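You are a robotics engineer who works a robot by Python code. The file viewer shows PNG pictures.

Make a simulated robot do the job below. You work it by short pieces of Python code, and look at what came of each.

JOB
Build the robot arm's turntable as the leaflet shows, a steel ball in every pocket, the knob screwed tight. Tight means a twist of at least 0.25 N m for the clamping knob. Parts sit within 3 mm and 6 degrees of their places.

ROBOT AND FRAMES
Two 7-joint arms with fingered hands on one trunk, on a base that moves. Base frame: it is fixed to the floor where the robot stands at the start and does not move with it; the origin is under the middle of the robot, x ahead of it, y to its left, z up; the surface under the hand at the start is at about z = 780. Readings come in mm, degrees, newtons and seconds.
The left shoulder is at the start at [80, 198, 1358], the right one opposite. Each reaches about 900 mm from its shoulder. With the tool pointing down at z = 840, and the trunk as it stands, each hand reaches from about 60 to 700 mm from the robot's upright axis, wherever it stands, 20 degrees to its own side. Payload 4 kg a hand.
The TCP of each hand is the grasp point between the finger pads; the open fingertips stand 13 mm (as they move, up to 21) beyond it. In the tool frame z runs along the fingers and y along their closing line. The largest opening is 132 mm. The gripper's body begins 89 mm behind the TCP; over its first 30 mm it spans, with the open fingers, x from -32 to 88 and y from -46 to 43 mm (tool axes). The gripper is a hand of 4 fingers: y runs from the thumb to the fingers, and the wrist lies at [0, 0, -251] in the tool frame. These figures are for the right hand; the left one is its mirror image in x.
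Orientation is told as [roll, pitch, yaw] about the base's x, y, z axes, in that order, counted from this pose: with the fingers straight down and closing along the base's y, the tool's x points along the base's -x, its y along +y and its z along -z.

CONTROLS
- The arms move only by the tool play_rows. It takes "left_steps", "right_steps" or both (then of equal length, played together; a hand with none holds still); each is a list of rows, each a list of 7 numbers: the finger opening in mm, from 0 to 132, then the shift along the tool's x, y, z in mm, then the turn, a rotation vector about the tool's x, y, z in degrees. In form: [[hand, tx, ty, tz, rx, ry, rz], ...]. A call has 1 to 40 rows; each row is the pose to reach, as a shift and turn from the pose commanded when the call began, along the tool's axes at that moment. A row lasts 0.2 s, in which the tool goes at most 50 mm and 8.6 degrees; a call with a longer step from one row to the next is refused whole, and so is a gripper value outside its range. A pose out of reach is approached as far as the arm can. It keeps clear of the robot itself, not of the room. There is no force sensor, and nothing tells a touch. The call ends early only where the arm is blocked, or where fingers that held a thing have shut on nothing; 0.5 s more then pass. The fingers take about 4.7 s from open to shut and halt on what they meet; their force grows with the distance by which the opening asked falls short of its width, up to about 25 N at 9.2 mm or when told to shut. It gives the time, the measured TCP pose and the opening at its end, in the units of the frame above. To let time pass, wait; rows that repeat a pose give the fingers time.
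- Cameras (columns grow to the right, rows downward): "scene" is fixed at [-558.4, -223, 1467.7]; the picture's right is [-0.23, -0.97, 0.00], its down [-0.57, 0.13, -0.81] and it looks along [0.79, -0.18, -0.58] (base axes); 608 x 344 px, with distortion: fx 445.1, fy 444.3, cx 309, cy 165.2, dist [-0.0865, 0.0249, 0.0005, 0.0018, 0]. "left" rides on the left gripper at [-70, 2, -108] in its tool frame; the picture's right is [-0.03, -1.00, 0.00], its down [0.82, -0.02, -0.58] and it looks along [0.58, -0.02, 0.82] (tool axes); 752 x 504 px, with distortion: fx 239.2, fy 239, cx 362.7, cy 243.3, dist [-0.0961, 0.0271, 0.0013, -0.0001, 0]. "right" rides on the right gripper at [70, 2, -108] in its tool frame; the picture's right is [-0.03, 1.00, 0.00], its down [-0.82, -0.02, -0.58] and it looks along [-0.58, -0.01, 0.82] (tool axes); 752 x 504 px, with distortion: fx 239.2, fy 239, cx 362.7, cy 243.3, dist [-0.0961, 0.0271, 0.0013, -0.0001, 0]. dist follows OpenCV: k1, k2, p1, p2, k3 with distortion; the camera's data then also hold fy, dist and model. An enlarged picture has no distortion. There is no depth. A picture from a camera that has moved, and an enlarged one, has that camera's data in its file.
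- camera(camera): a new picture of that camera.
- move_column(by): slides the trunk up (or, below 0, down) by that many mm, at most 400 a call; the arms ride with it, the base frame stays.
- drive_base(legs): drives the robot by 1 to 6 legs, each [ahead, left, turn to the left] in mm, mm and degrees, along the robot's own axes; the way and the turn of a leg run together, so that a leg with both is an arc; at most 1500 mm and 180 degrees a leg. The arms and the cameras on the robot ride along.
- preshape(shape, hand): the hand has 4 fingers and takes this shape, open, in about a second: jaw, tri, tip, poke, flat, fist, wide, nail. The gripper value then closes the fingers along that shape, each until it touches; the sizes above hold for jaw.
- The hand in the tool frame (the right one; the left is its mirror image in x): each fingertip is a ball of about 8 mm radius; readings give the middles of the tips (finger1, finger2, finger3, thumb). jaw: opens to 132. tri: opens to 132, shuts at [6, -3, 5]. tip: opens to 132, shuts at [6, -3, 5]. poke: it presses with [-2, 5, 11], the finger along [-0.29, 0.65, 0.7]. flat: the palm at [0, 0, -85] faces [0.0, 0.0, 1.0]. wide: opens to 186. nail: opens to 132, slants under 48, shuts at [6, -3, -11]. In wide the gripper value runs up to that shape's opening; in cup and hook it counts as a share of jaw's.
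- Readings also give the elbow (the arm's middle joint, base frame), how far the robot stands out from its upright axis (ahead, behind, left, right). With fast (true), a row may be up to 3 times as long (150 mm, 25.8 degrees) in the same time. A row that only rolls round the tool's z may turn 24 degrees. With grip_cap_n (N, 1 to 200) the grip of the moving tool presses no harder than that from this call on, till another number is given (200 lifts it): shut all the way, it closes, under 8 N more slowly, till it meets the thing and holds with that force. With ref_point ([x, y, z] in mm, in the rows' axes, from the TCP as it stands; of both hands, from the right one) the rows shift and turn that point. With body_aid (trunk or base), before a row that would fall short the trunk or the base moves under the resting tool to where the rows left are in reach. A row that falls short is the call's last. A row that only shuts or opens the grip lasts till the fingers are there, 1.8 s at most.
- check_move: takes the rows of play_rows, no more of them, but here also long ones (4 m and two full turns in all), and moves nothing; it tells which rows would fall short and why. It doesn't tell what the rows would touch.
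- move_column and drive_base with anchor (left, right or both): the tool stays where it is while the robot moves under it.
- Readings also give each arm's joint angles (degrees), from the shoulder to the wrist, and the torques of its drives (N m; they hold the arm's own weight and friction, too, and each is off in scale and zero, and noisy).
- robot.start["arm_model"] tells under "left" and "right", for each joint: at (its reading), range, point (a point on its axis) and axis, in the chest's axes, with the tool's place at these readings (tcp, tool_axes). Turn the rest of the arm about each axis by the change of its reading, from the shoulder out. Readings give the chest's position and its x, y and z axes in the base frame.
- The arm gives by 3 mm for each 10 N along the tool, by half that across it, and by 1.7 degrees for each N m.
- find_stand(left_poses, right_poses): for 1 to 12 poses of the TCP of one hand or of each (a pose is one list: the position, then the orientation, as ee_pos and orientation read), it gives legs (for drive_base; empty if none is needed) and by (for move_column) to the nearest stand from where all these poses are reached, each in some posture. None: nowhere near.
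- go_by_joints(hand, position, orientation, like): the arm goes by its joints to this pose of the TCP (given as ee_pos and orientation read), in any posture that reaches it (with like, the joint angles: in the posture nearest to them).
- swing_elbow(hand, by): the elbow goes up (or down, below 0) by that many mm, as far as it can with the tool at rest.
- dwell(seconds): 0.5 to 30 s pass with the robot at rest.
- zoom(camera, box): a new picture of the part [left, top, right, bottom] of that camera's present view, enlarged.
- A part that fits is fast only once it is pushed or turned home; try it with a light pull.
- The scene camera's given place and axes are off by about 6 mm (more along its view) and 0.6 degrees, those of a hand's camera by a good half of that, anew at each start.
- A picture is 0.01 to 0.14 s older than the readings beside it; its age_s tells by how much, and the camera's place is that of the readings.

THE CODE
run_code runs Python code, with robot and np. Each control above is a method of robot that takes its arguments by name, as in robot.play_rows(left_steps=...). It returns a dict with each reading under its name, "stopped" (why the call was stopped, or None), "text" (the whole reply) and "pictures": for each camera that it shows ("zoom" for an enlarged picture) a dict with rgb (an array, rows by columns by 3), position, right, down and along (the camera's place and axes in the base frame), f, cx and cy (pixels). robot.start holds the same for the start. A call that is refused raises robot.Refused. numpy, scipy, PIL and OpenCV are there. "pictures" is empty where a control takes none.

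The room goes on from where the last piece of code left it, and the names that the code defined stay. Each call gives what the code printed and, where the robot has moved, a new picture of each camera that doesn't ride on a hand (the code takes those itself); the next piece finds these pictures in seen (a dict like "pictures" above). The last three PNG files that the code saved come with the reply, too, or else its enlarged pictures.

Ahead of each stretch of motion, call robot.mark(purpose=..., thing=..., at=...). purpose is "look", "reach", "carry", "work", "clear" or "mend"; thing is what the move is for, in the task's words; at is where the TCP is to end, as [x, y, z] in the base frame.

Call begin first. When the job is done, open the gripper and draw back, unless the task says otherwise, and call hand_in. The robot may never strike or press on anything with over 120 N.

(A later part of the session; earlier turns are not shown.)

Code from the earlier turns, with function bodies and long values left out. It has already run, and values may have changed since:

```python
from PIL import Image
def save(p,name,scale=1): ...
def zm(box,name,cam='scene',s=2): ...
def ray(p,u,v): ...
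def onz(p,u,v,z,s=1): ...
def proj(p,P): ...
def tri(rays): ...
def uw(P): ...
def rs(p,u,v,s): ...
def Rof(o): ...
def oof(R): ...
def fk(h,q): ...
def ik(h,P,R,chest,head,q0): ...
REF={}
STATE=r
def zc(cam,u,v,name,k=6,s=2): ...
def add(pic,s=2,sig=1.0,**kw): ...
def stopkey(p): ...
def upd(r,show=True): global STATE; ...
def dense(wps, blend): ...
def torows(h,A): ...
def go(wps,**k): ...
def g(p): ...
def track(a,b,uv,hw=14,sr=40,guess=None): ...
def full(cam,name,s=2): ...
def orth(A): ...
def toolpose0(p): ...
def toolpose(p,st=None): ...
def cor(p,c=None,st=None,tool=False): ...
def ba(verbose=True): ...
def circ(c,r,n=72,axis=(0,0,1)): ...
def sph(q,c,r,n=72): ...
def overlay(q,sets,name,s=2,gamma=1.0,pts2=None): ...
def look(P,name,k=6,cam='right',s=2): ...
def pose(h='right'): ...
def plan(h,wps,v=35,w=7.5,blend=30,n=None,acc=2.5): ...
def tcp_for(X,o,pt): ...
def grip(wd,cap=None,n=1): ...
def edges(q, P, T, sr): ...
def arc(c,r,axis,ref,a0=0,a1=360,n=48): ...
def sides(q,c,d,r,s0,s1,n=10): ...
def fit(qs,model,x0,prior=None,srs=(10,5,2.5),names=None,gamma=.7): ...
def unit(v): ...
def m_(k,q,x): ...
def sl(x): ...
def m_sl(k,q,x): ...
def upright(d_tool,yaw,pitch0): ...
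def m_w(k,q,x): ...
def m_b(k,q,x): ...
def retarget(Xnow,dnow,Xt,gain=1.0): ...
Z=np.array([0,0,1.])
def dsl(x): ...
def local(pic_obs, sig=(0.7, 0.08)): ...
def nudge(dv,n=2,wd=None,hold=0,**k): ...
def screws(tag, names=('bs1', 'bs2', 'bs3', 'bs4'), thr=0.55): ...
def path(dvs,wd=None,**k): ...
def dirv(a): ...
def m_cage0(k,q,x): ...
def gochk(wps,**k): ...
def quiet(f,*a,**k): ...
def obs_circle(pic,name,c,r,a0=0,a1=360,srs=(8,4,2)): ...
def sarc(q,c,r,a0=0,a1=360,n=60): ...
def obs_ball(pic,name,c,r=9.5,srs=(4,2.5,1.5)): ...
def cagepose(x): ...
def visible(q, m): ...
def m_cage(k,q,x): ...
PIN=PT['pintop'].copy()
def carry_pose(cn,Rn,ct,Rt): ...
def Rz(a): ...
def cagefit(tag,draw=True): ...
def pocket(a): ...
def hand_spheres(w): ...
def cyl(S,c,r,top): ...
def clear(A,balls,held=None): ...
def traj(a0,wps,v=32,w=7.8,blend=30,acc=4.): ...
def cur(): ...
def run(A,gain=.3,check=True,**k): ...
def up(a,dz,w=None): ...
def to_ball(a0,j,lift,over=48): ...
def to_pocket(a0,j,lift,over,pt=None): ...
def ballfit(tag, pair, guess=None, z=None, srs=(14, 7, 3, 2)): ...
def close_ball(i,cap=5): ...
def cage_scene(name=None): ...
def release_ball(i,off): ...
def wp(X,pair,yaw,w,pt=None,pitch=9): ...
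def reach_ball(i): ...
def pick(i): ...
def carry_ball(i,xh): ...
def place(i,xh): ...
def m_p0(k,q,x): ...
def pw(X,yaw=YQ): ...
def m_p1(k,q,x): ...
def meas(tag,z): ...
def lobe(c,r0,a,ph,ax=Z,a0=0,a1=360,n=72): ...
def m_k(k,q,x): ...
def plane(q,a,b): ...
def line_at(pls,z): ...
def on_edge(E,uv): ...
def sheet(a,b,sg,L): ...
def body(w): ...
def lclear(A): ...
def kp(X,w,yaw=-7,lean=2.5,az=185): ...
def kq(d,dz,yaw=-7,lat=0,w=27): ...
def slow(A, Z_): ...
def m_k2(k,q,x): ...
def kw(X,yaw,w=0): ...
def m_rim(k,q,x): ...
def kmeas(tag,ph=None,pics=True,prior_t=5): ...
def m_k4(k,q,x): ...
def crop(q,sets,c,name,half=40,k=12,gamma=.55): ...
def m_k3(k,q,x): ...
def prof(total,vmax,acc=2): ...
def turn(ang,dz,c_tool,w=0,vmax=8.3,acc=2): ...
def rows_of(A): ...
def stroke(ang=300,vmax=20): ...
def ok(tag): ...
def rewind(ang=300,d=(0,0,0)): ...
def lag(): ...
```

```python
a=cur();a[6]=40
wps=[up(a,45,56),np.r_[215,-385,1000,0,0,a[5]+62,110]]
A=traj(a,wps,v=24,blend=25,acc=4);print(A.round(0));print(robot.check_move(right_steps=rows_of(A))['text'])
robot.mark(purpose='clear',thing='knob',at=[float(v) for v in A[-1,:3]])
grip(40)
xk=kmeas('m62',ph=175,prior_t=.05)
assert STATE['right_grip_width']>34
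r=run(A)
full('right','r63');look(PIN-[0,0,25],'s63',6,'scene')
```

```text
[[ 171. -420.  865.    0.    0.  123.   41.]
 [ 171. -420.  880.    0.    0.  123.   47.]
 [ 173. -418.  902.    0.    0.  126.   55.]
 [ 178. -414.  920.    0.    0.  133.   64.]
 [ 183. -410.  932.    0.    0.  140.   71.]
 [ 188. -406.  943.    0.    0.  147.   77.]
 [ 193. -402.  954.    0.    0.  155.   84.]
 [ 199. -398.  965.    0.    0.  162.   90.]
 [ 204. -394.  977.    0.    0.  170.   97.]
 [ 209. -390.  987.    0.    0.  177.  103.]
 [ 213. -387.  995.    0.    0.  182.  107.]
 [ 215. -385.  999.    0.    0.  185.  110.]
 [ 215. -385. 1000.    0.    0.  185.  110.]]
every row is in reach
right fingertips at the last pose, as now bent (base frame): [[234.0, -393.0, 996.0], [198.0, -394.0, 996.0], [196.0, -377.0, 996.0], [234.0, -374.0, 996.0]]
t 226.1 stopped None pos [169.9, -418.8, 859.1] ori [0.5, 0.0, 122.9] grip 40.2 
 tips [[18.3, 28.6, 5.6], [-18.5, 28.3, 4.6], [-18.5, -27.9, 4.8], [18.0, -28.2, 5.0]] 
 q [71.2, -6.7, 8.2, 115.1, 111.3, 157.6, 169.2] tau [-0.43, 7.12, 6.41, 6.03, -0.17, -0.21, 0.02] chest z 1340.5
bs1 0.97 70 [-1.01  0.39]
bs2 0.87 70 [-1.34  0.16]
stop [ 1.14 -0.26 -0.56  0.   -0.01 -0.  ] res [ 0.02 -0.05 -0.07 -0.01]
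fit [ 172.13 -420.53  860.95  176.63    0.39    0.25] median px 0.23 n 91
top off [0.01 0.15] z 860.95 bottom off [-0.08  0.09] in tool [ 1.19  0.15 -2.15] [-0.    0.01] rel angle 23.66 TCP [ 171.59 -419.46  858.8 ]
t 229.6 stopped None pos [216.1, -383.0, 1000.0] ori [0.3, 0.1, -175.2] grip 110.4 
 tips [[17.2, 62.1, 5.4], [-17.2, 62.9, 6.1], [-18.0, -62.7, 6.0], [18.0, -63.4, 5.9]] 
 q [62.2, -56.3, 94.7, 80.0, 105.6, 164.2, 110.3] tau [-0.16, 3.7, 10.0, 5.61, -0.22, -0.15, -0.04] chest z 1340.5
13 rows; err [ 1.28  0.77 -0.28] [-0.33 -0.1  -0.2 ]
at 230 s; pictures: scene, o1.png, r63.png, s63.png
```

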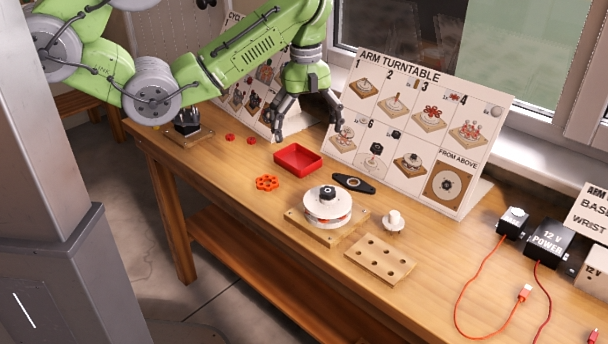

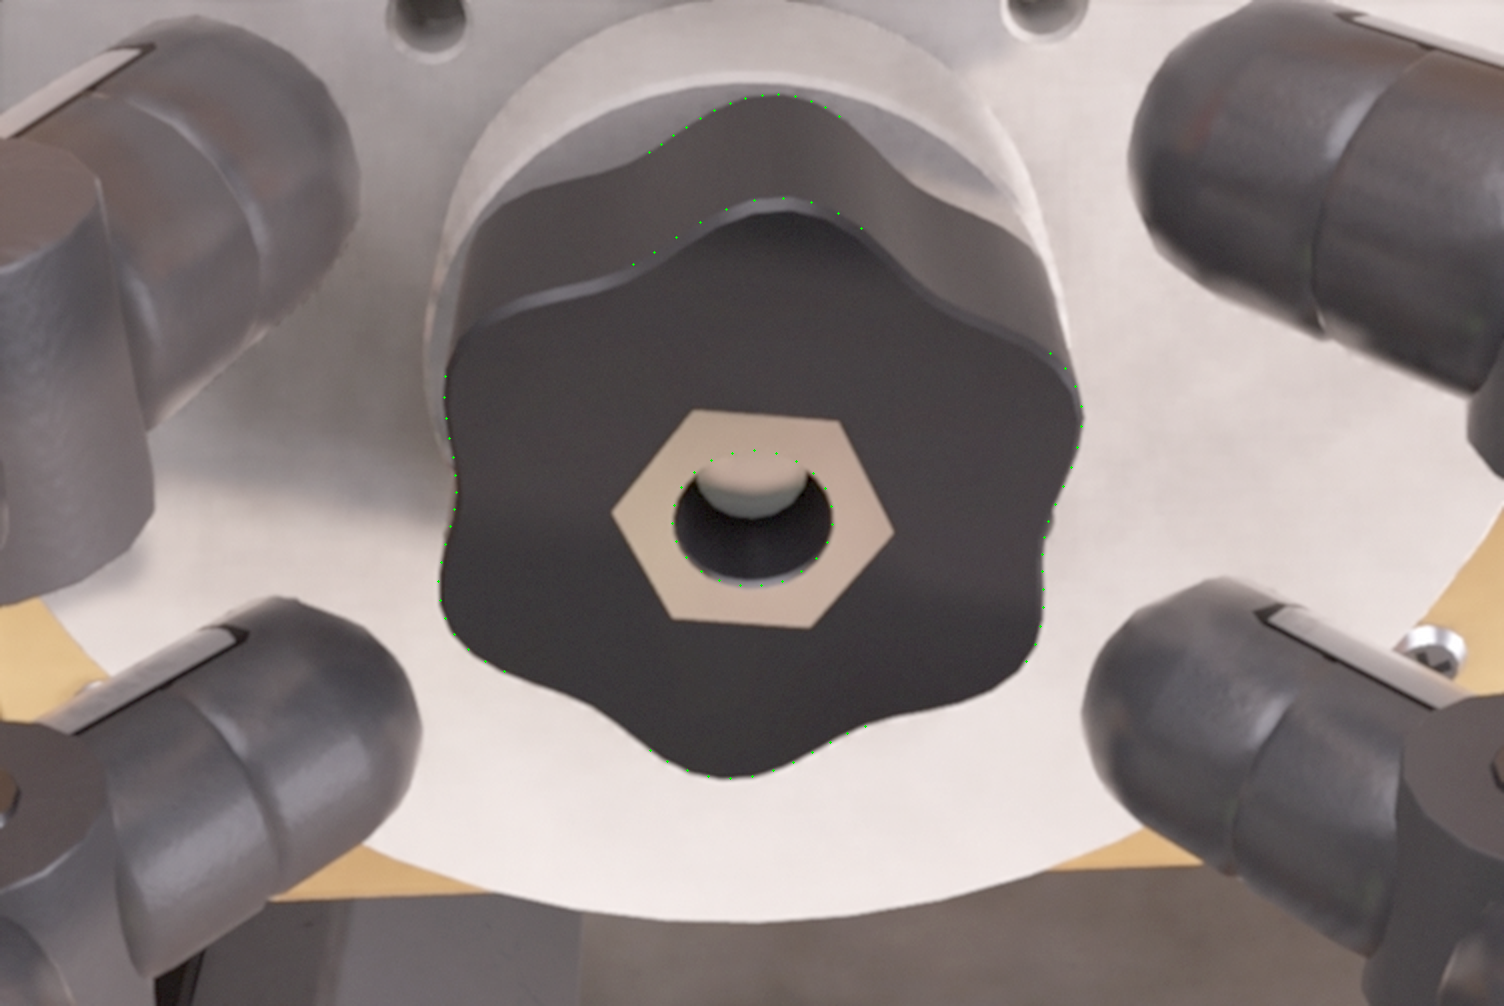

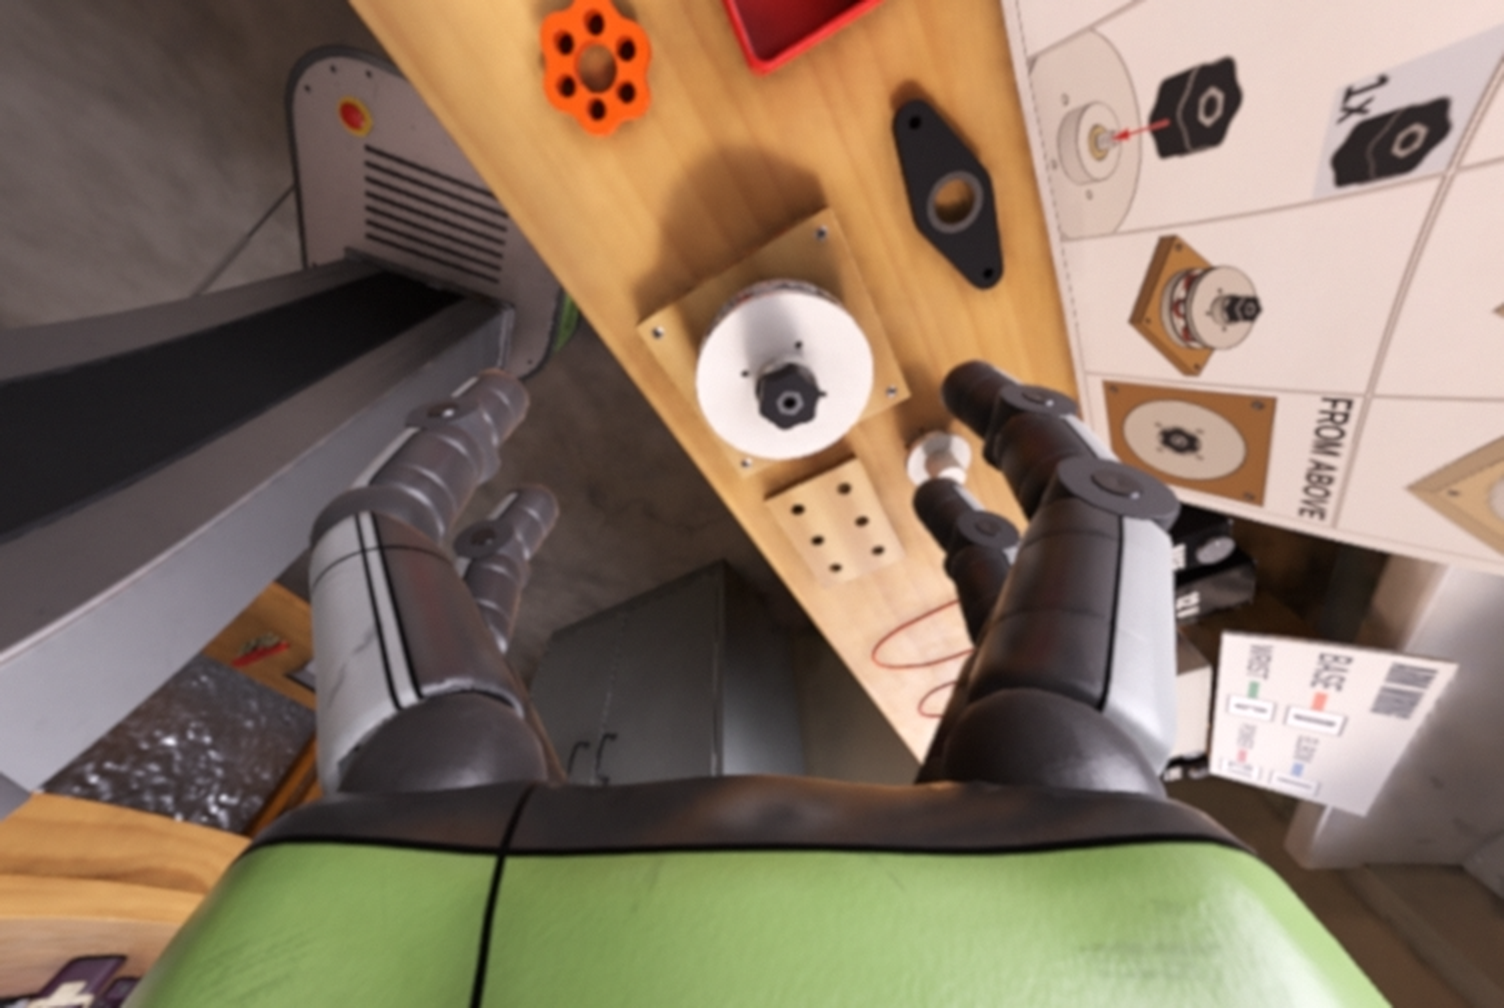

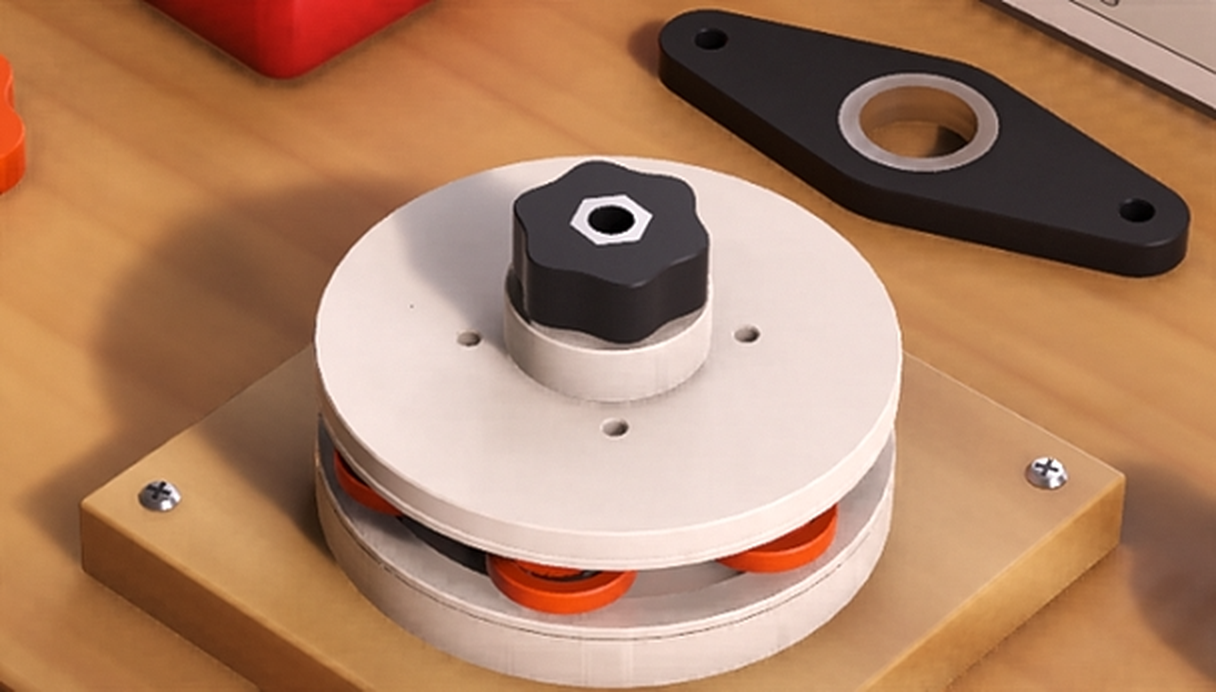

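```python
look(PIN-[0,0,15],'f1',4);q=cor('s63')
def m_f(k,q,x):
    c=x[:3];ax=unit(np.array([x[3],x[4],57.3]));v=q['position']-c
    return [arc(c,53.98,ax,v,-150,150,80)]
print(fit([q],m_f,[*PIN[:2],834.6,0,0],prior=[.5,3,1,3,3],srs=(4,2))-[*PIN[:2],834.6,0,0])
for uv in[(468,339),(615,428),(746,335)]:
    h=onz(q,*uv,834.6,2)-PIN;print('hole angle',(np.degrees(np.arctan2(h[1],h[0]))%90).round(1))
def m_kf(k,q,x):
    c=x[:3];az=np.degrees(np.arctan2(*(q['position']-c)[1::-1]))
    return [lobe(c,16.94,1.2,x[3],Z,az+90,az+270,50),lobe(c-[0,0,13.3],16.94,1.2,x[3],Z,az-50,az+70,40)]
print(fit([q],m_kf,[*PIN[:2],861,176.6],prior=[.3,3,3,10],srs=(4,2))-[*PIN[:2],0,0])
now=robot.camera(camera='scene')['pictures']['scene']['rgb'];st=robot.start['pictures']['scene']['rgb']
Image.fromarray(np.vstack([st,now])).resize((1216,1376),Image.LANCZOS).save('cmp.png')
tiles=[]
for i in (range(len(REF)) if isinstance(REF,list) else REF):
    z=robot.zoom(camera='scene',box=[int(v) for v in REF[i]['box']])['pictures']['zoom']['rgb'];a_=REF[i]['rgb'].mean(2);b_=z.mean(2);b_=b_*np.median(a_/(b_+1))
    tiles.append(np.clip(np.stack([a_,b_,b_],2),0,255).astype(np.uint8)[:340,:600])
tiles=[np.array(Image.fromarray(t).resize((600,340))) for t in tiles]
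Image.fromarray(np.vstack([np.hstack(tiles[i:i+3]) for i in range(0,12,3)])).save('diff.png')
```

```text
fit [ 172.32 -420.8   834.53   -0.11   -0.08] median px 0.2 n 80
[ 0.2  -0.12 -0.07 -0.11 -0.08]
hole angle 78.1
hole angle 78.6
hole angle 78.9
fit [ 172.07 -420.72  861.72  176.53] median px 0.12 n 90
[ -0.05  -0.04 861.72 176.53]
at 230 s; pictures: f1.png, cmp.png, diff.png
```

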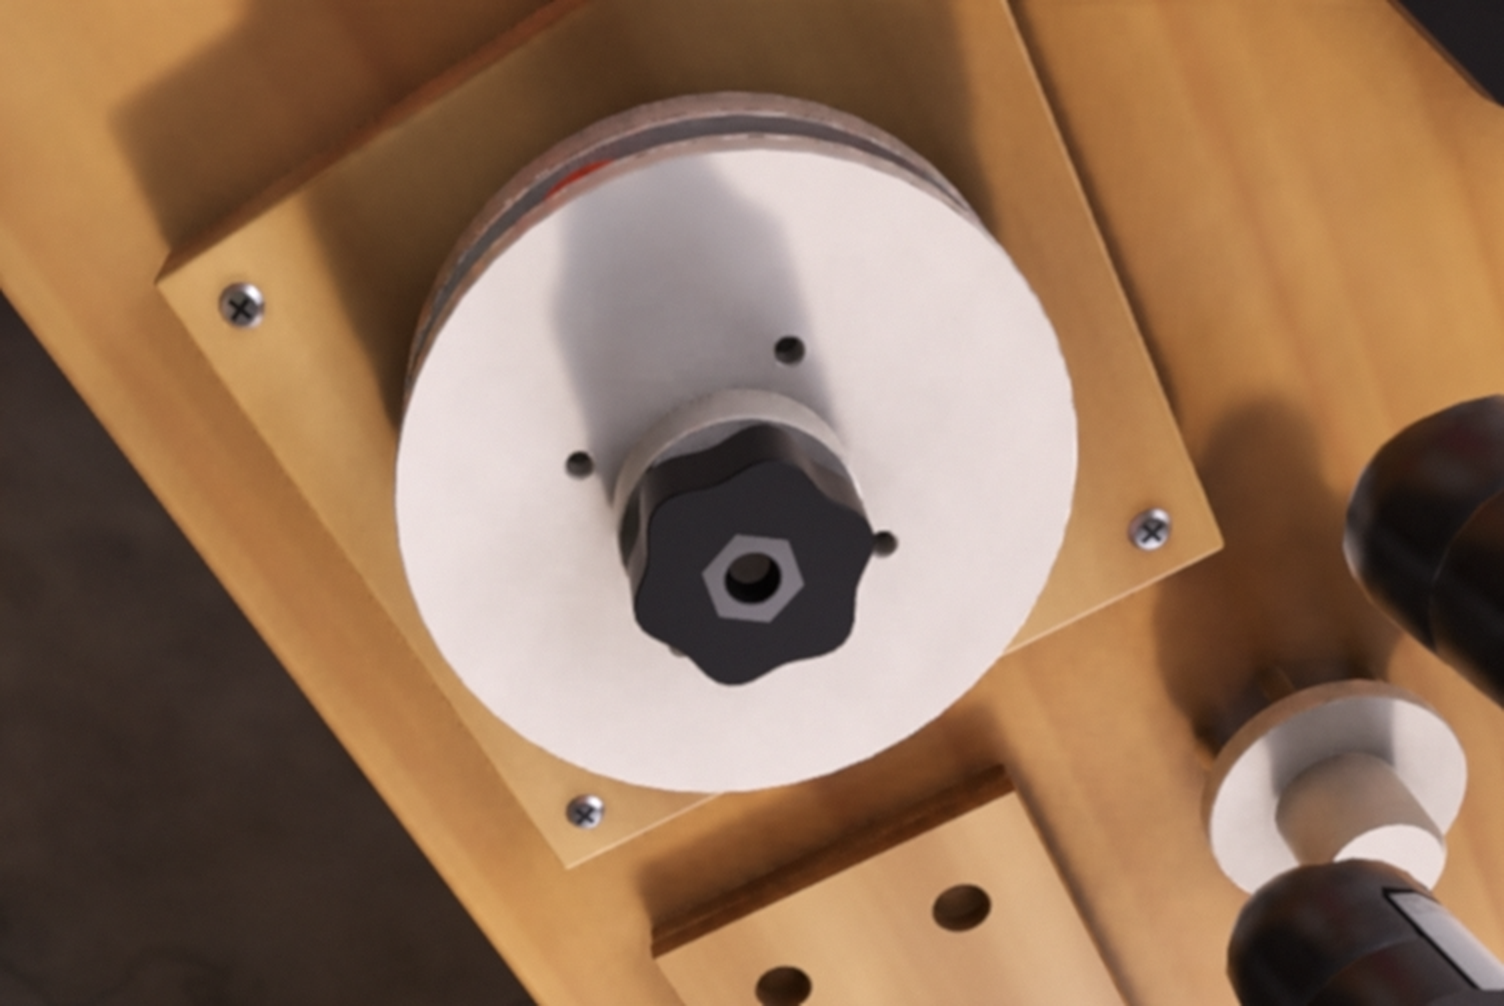

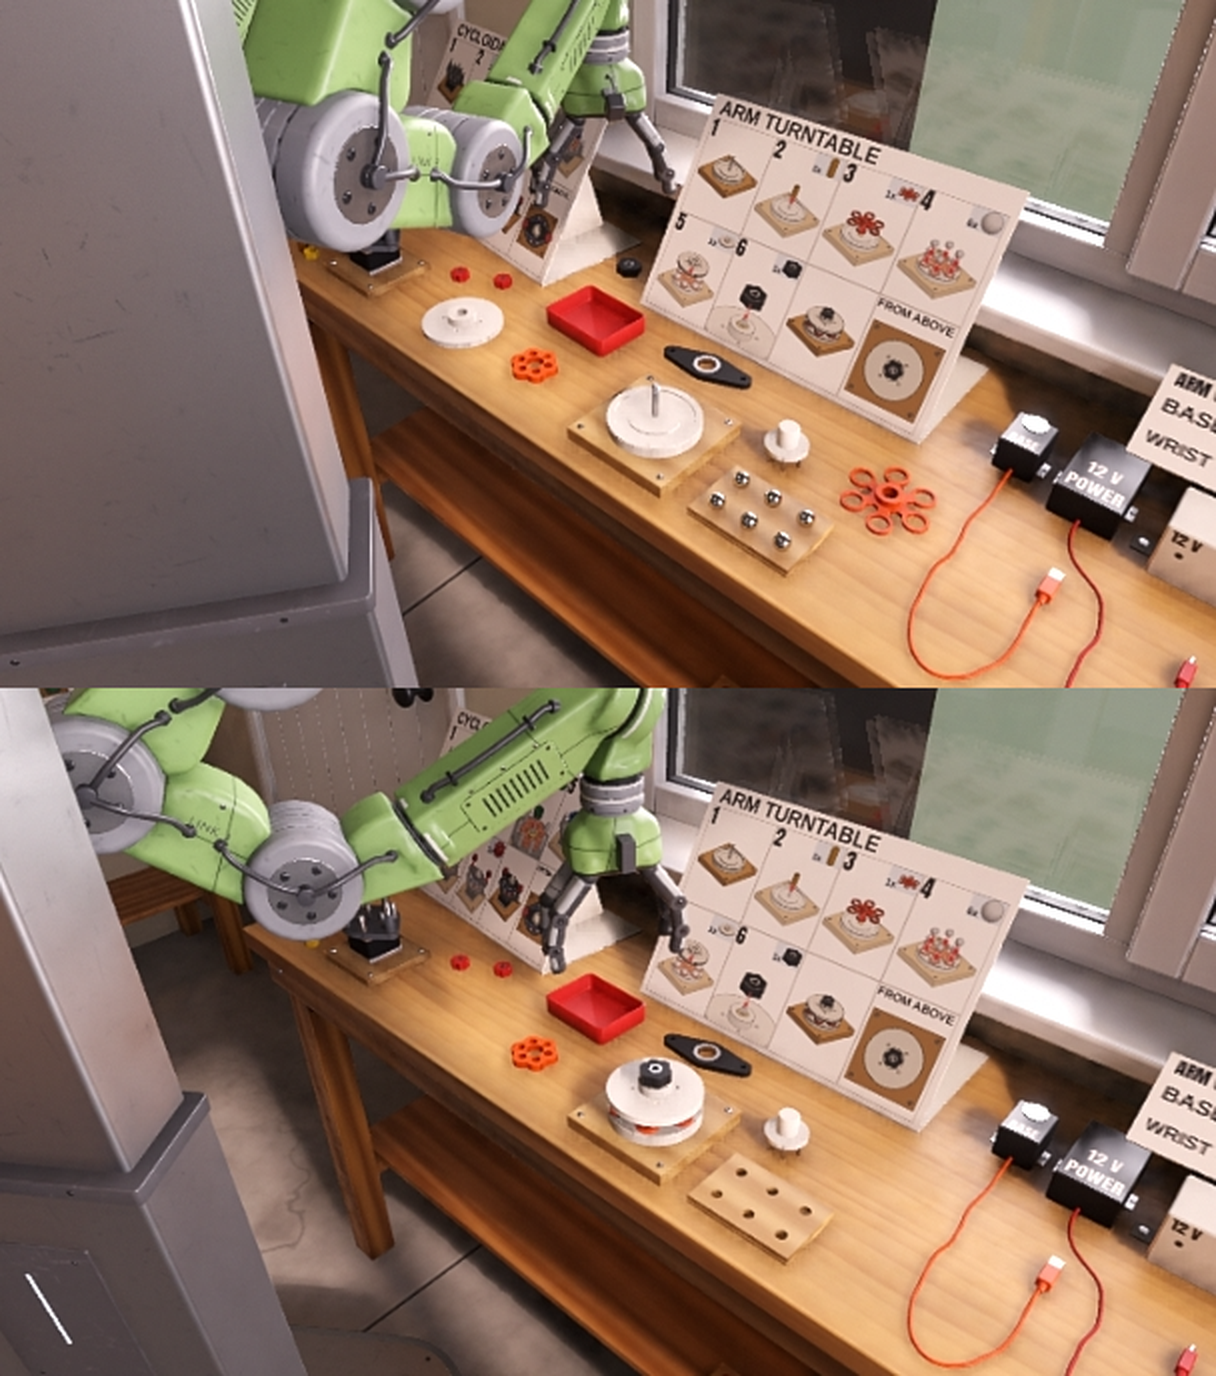

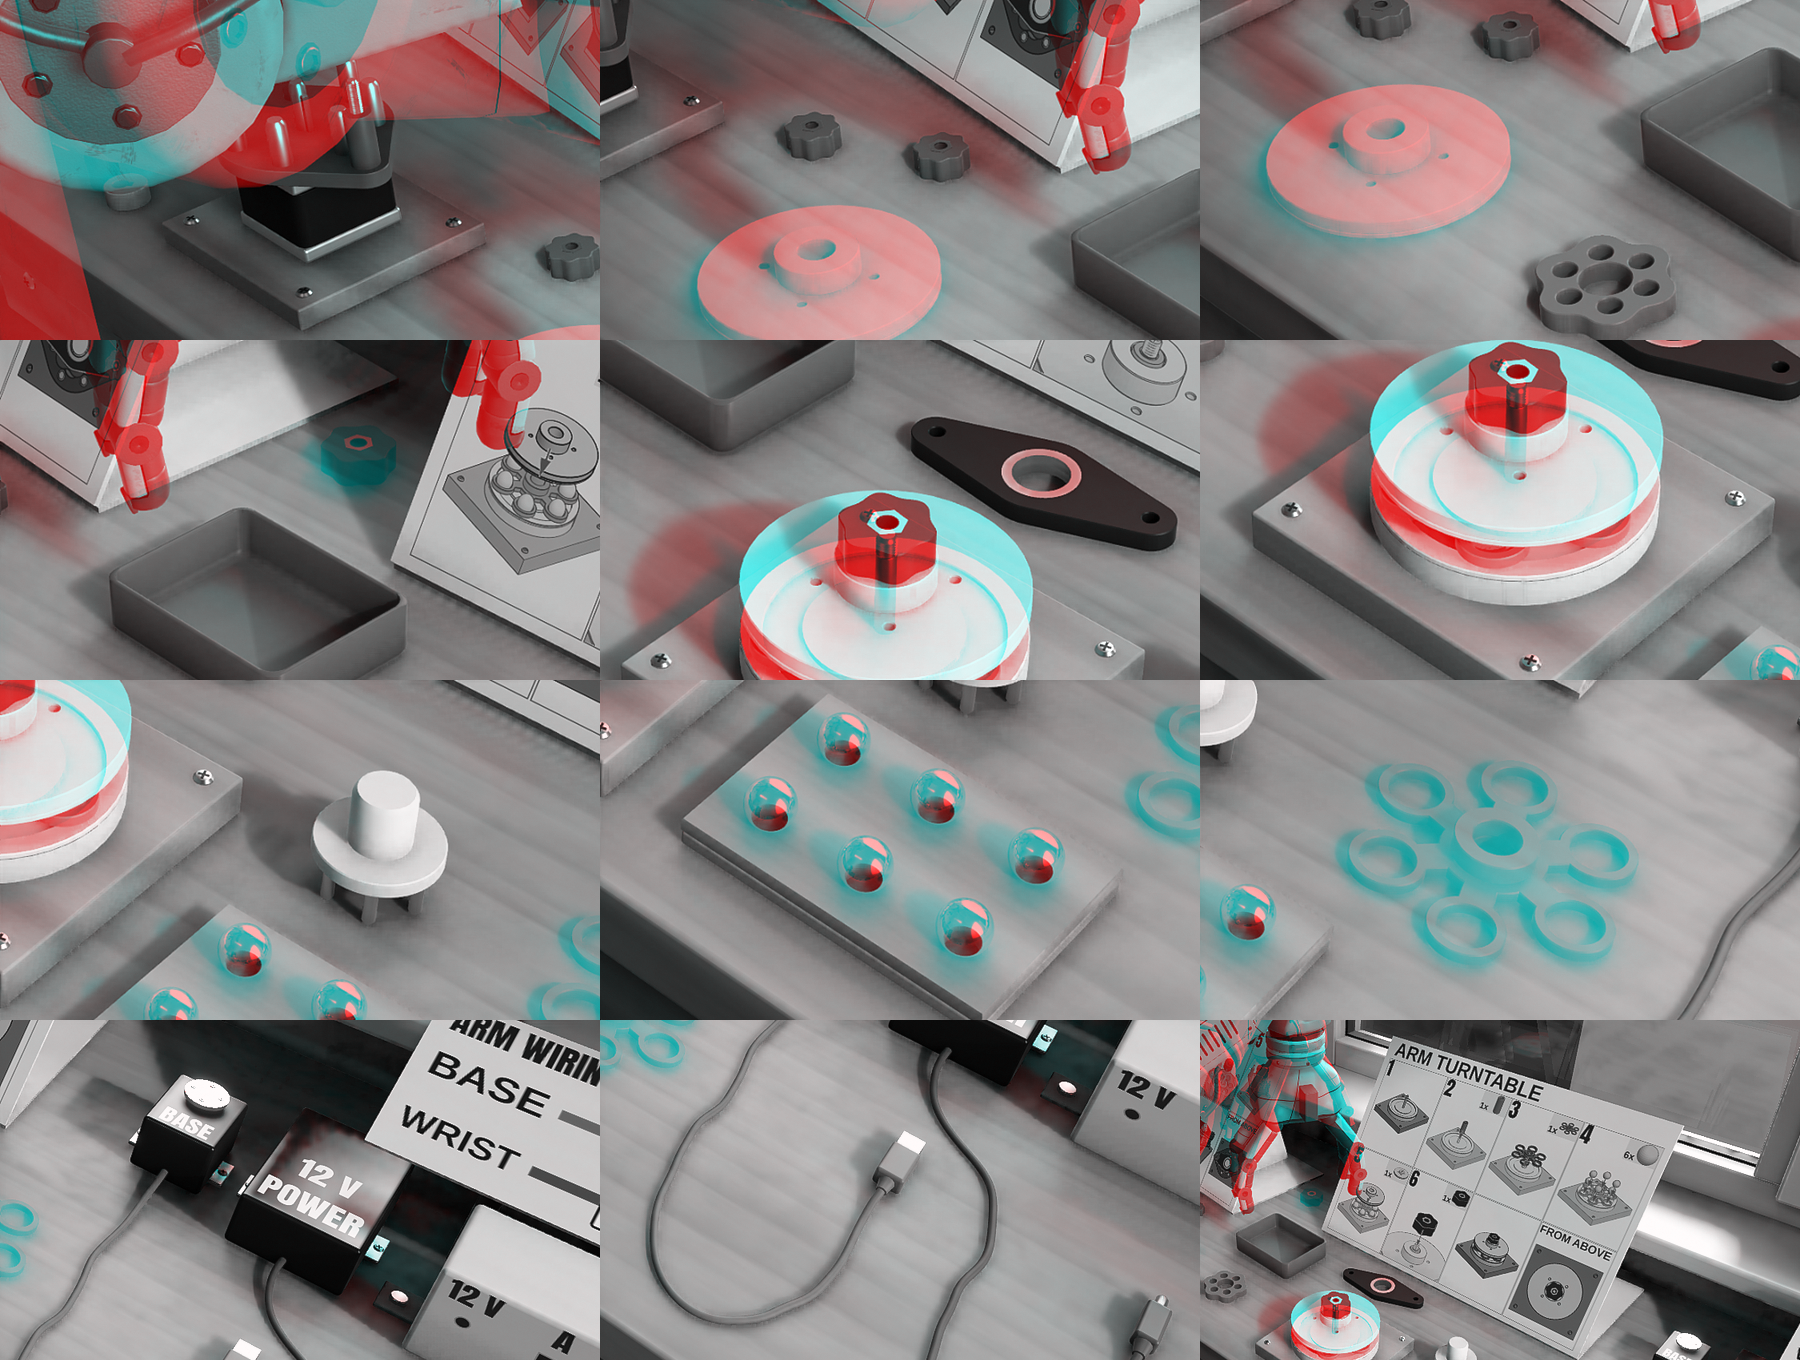

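Request:
hand_in()

```text
Handed in.
```

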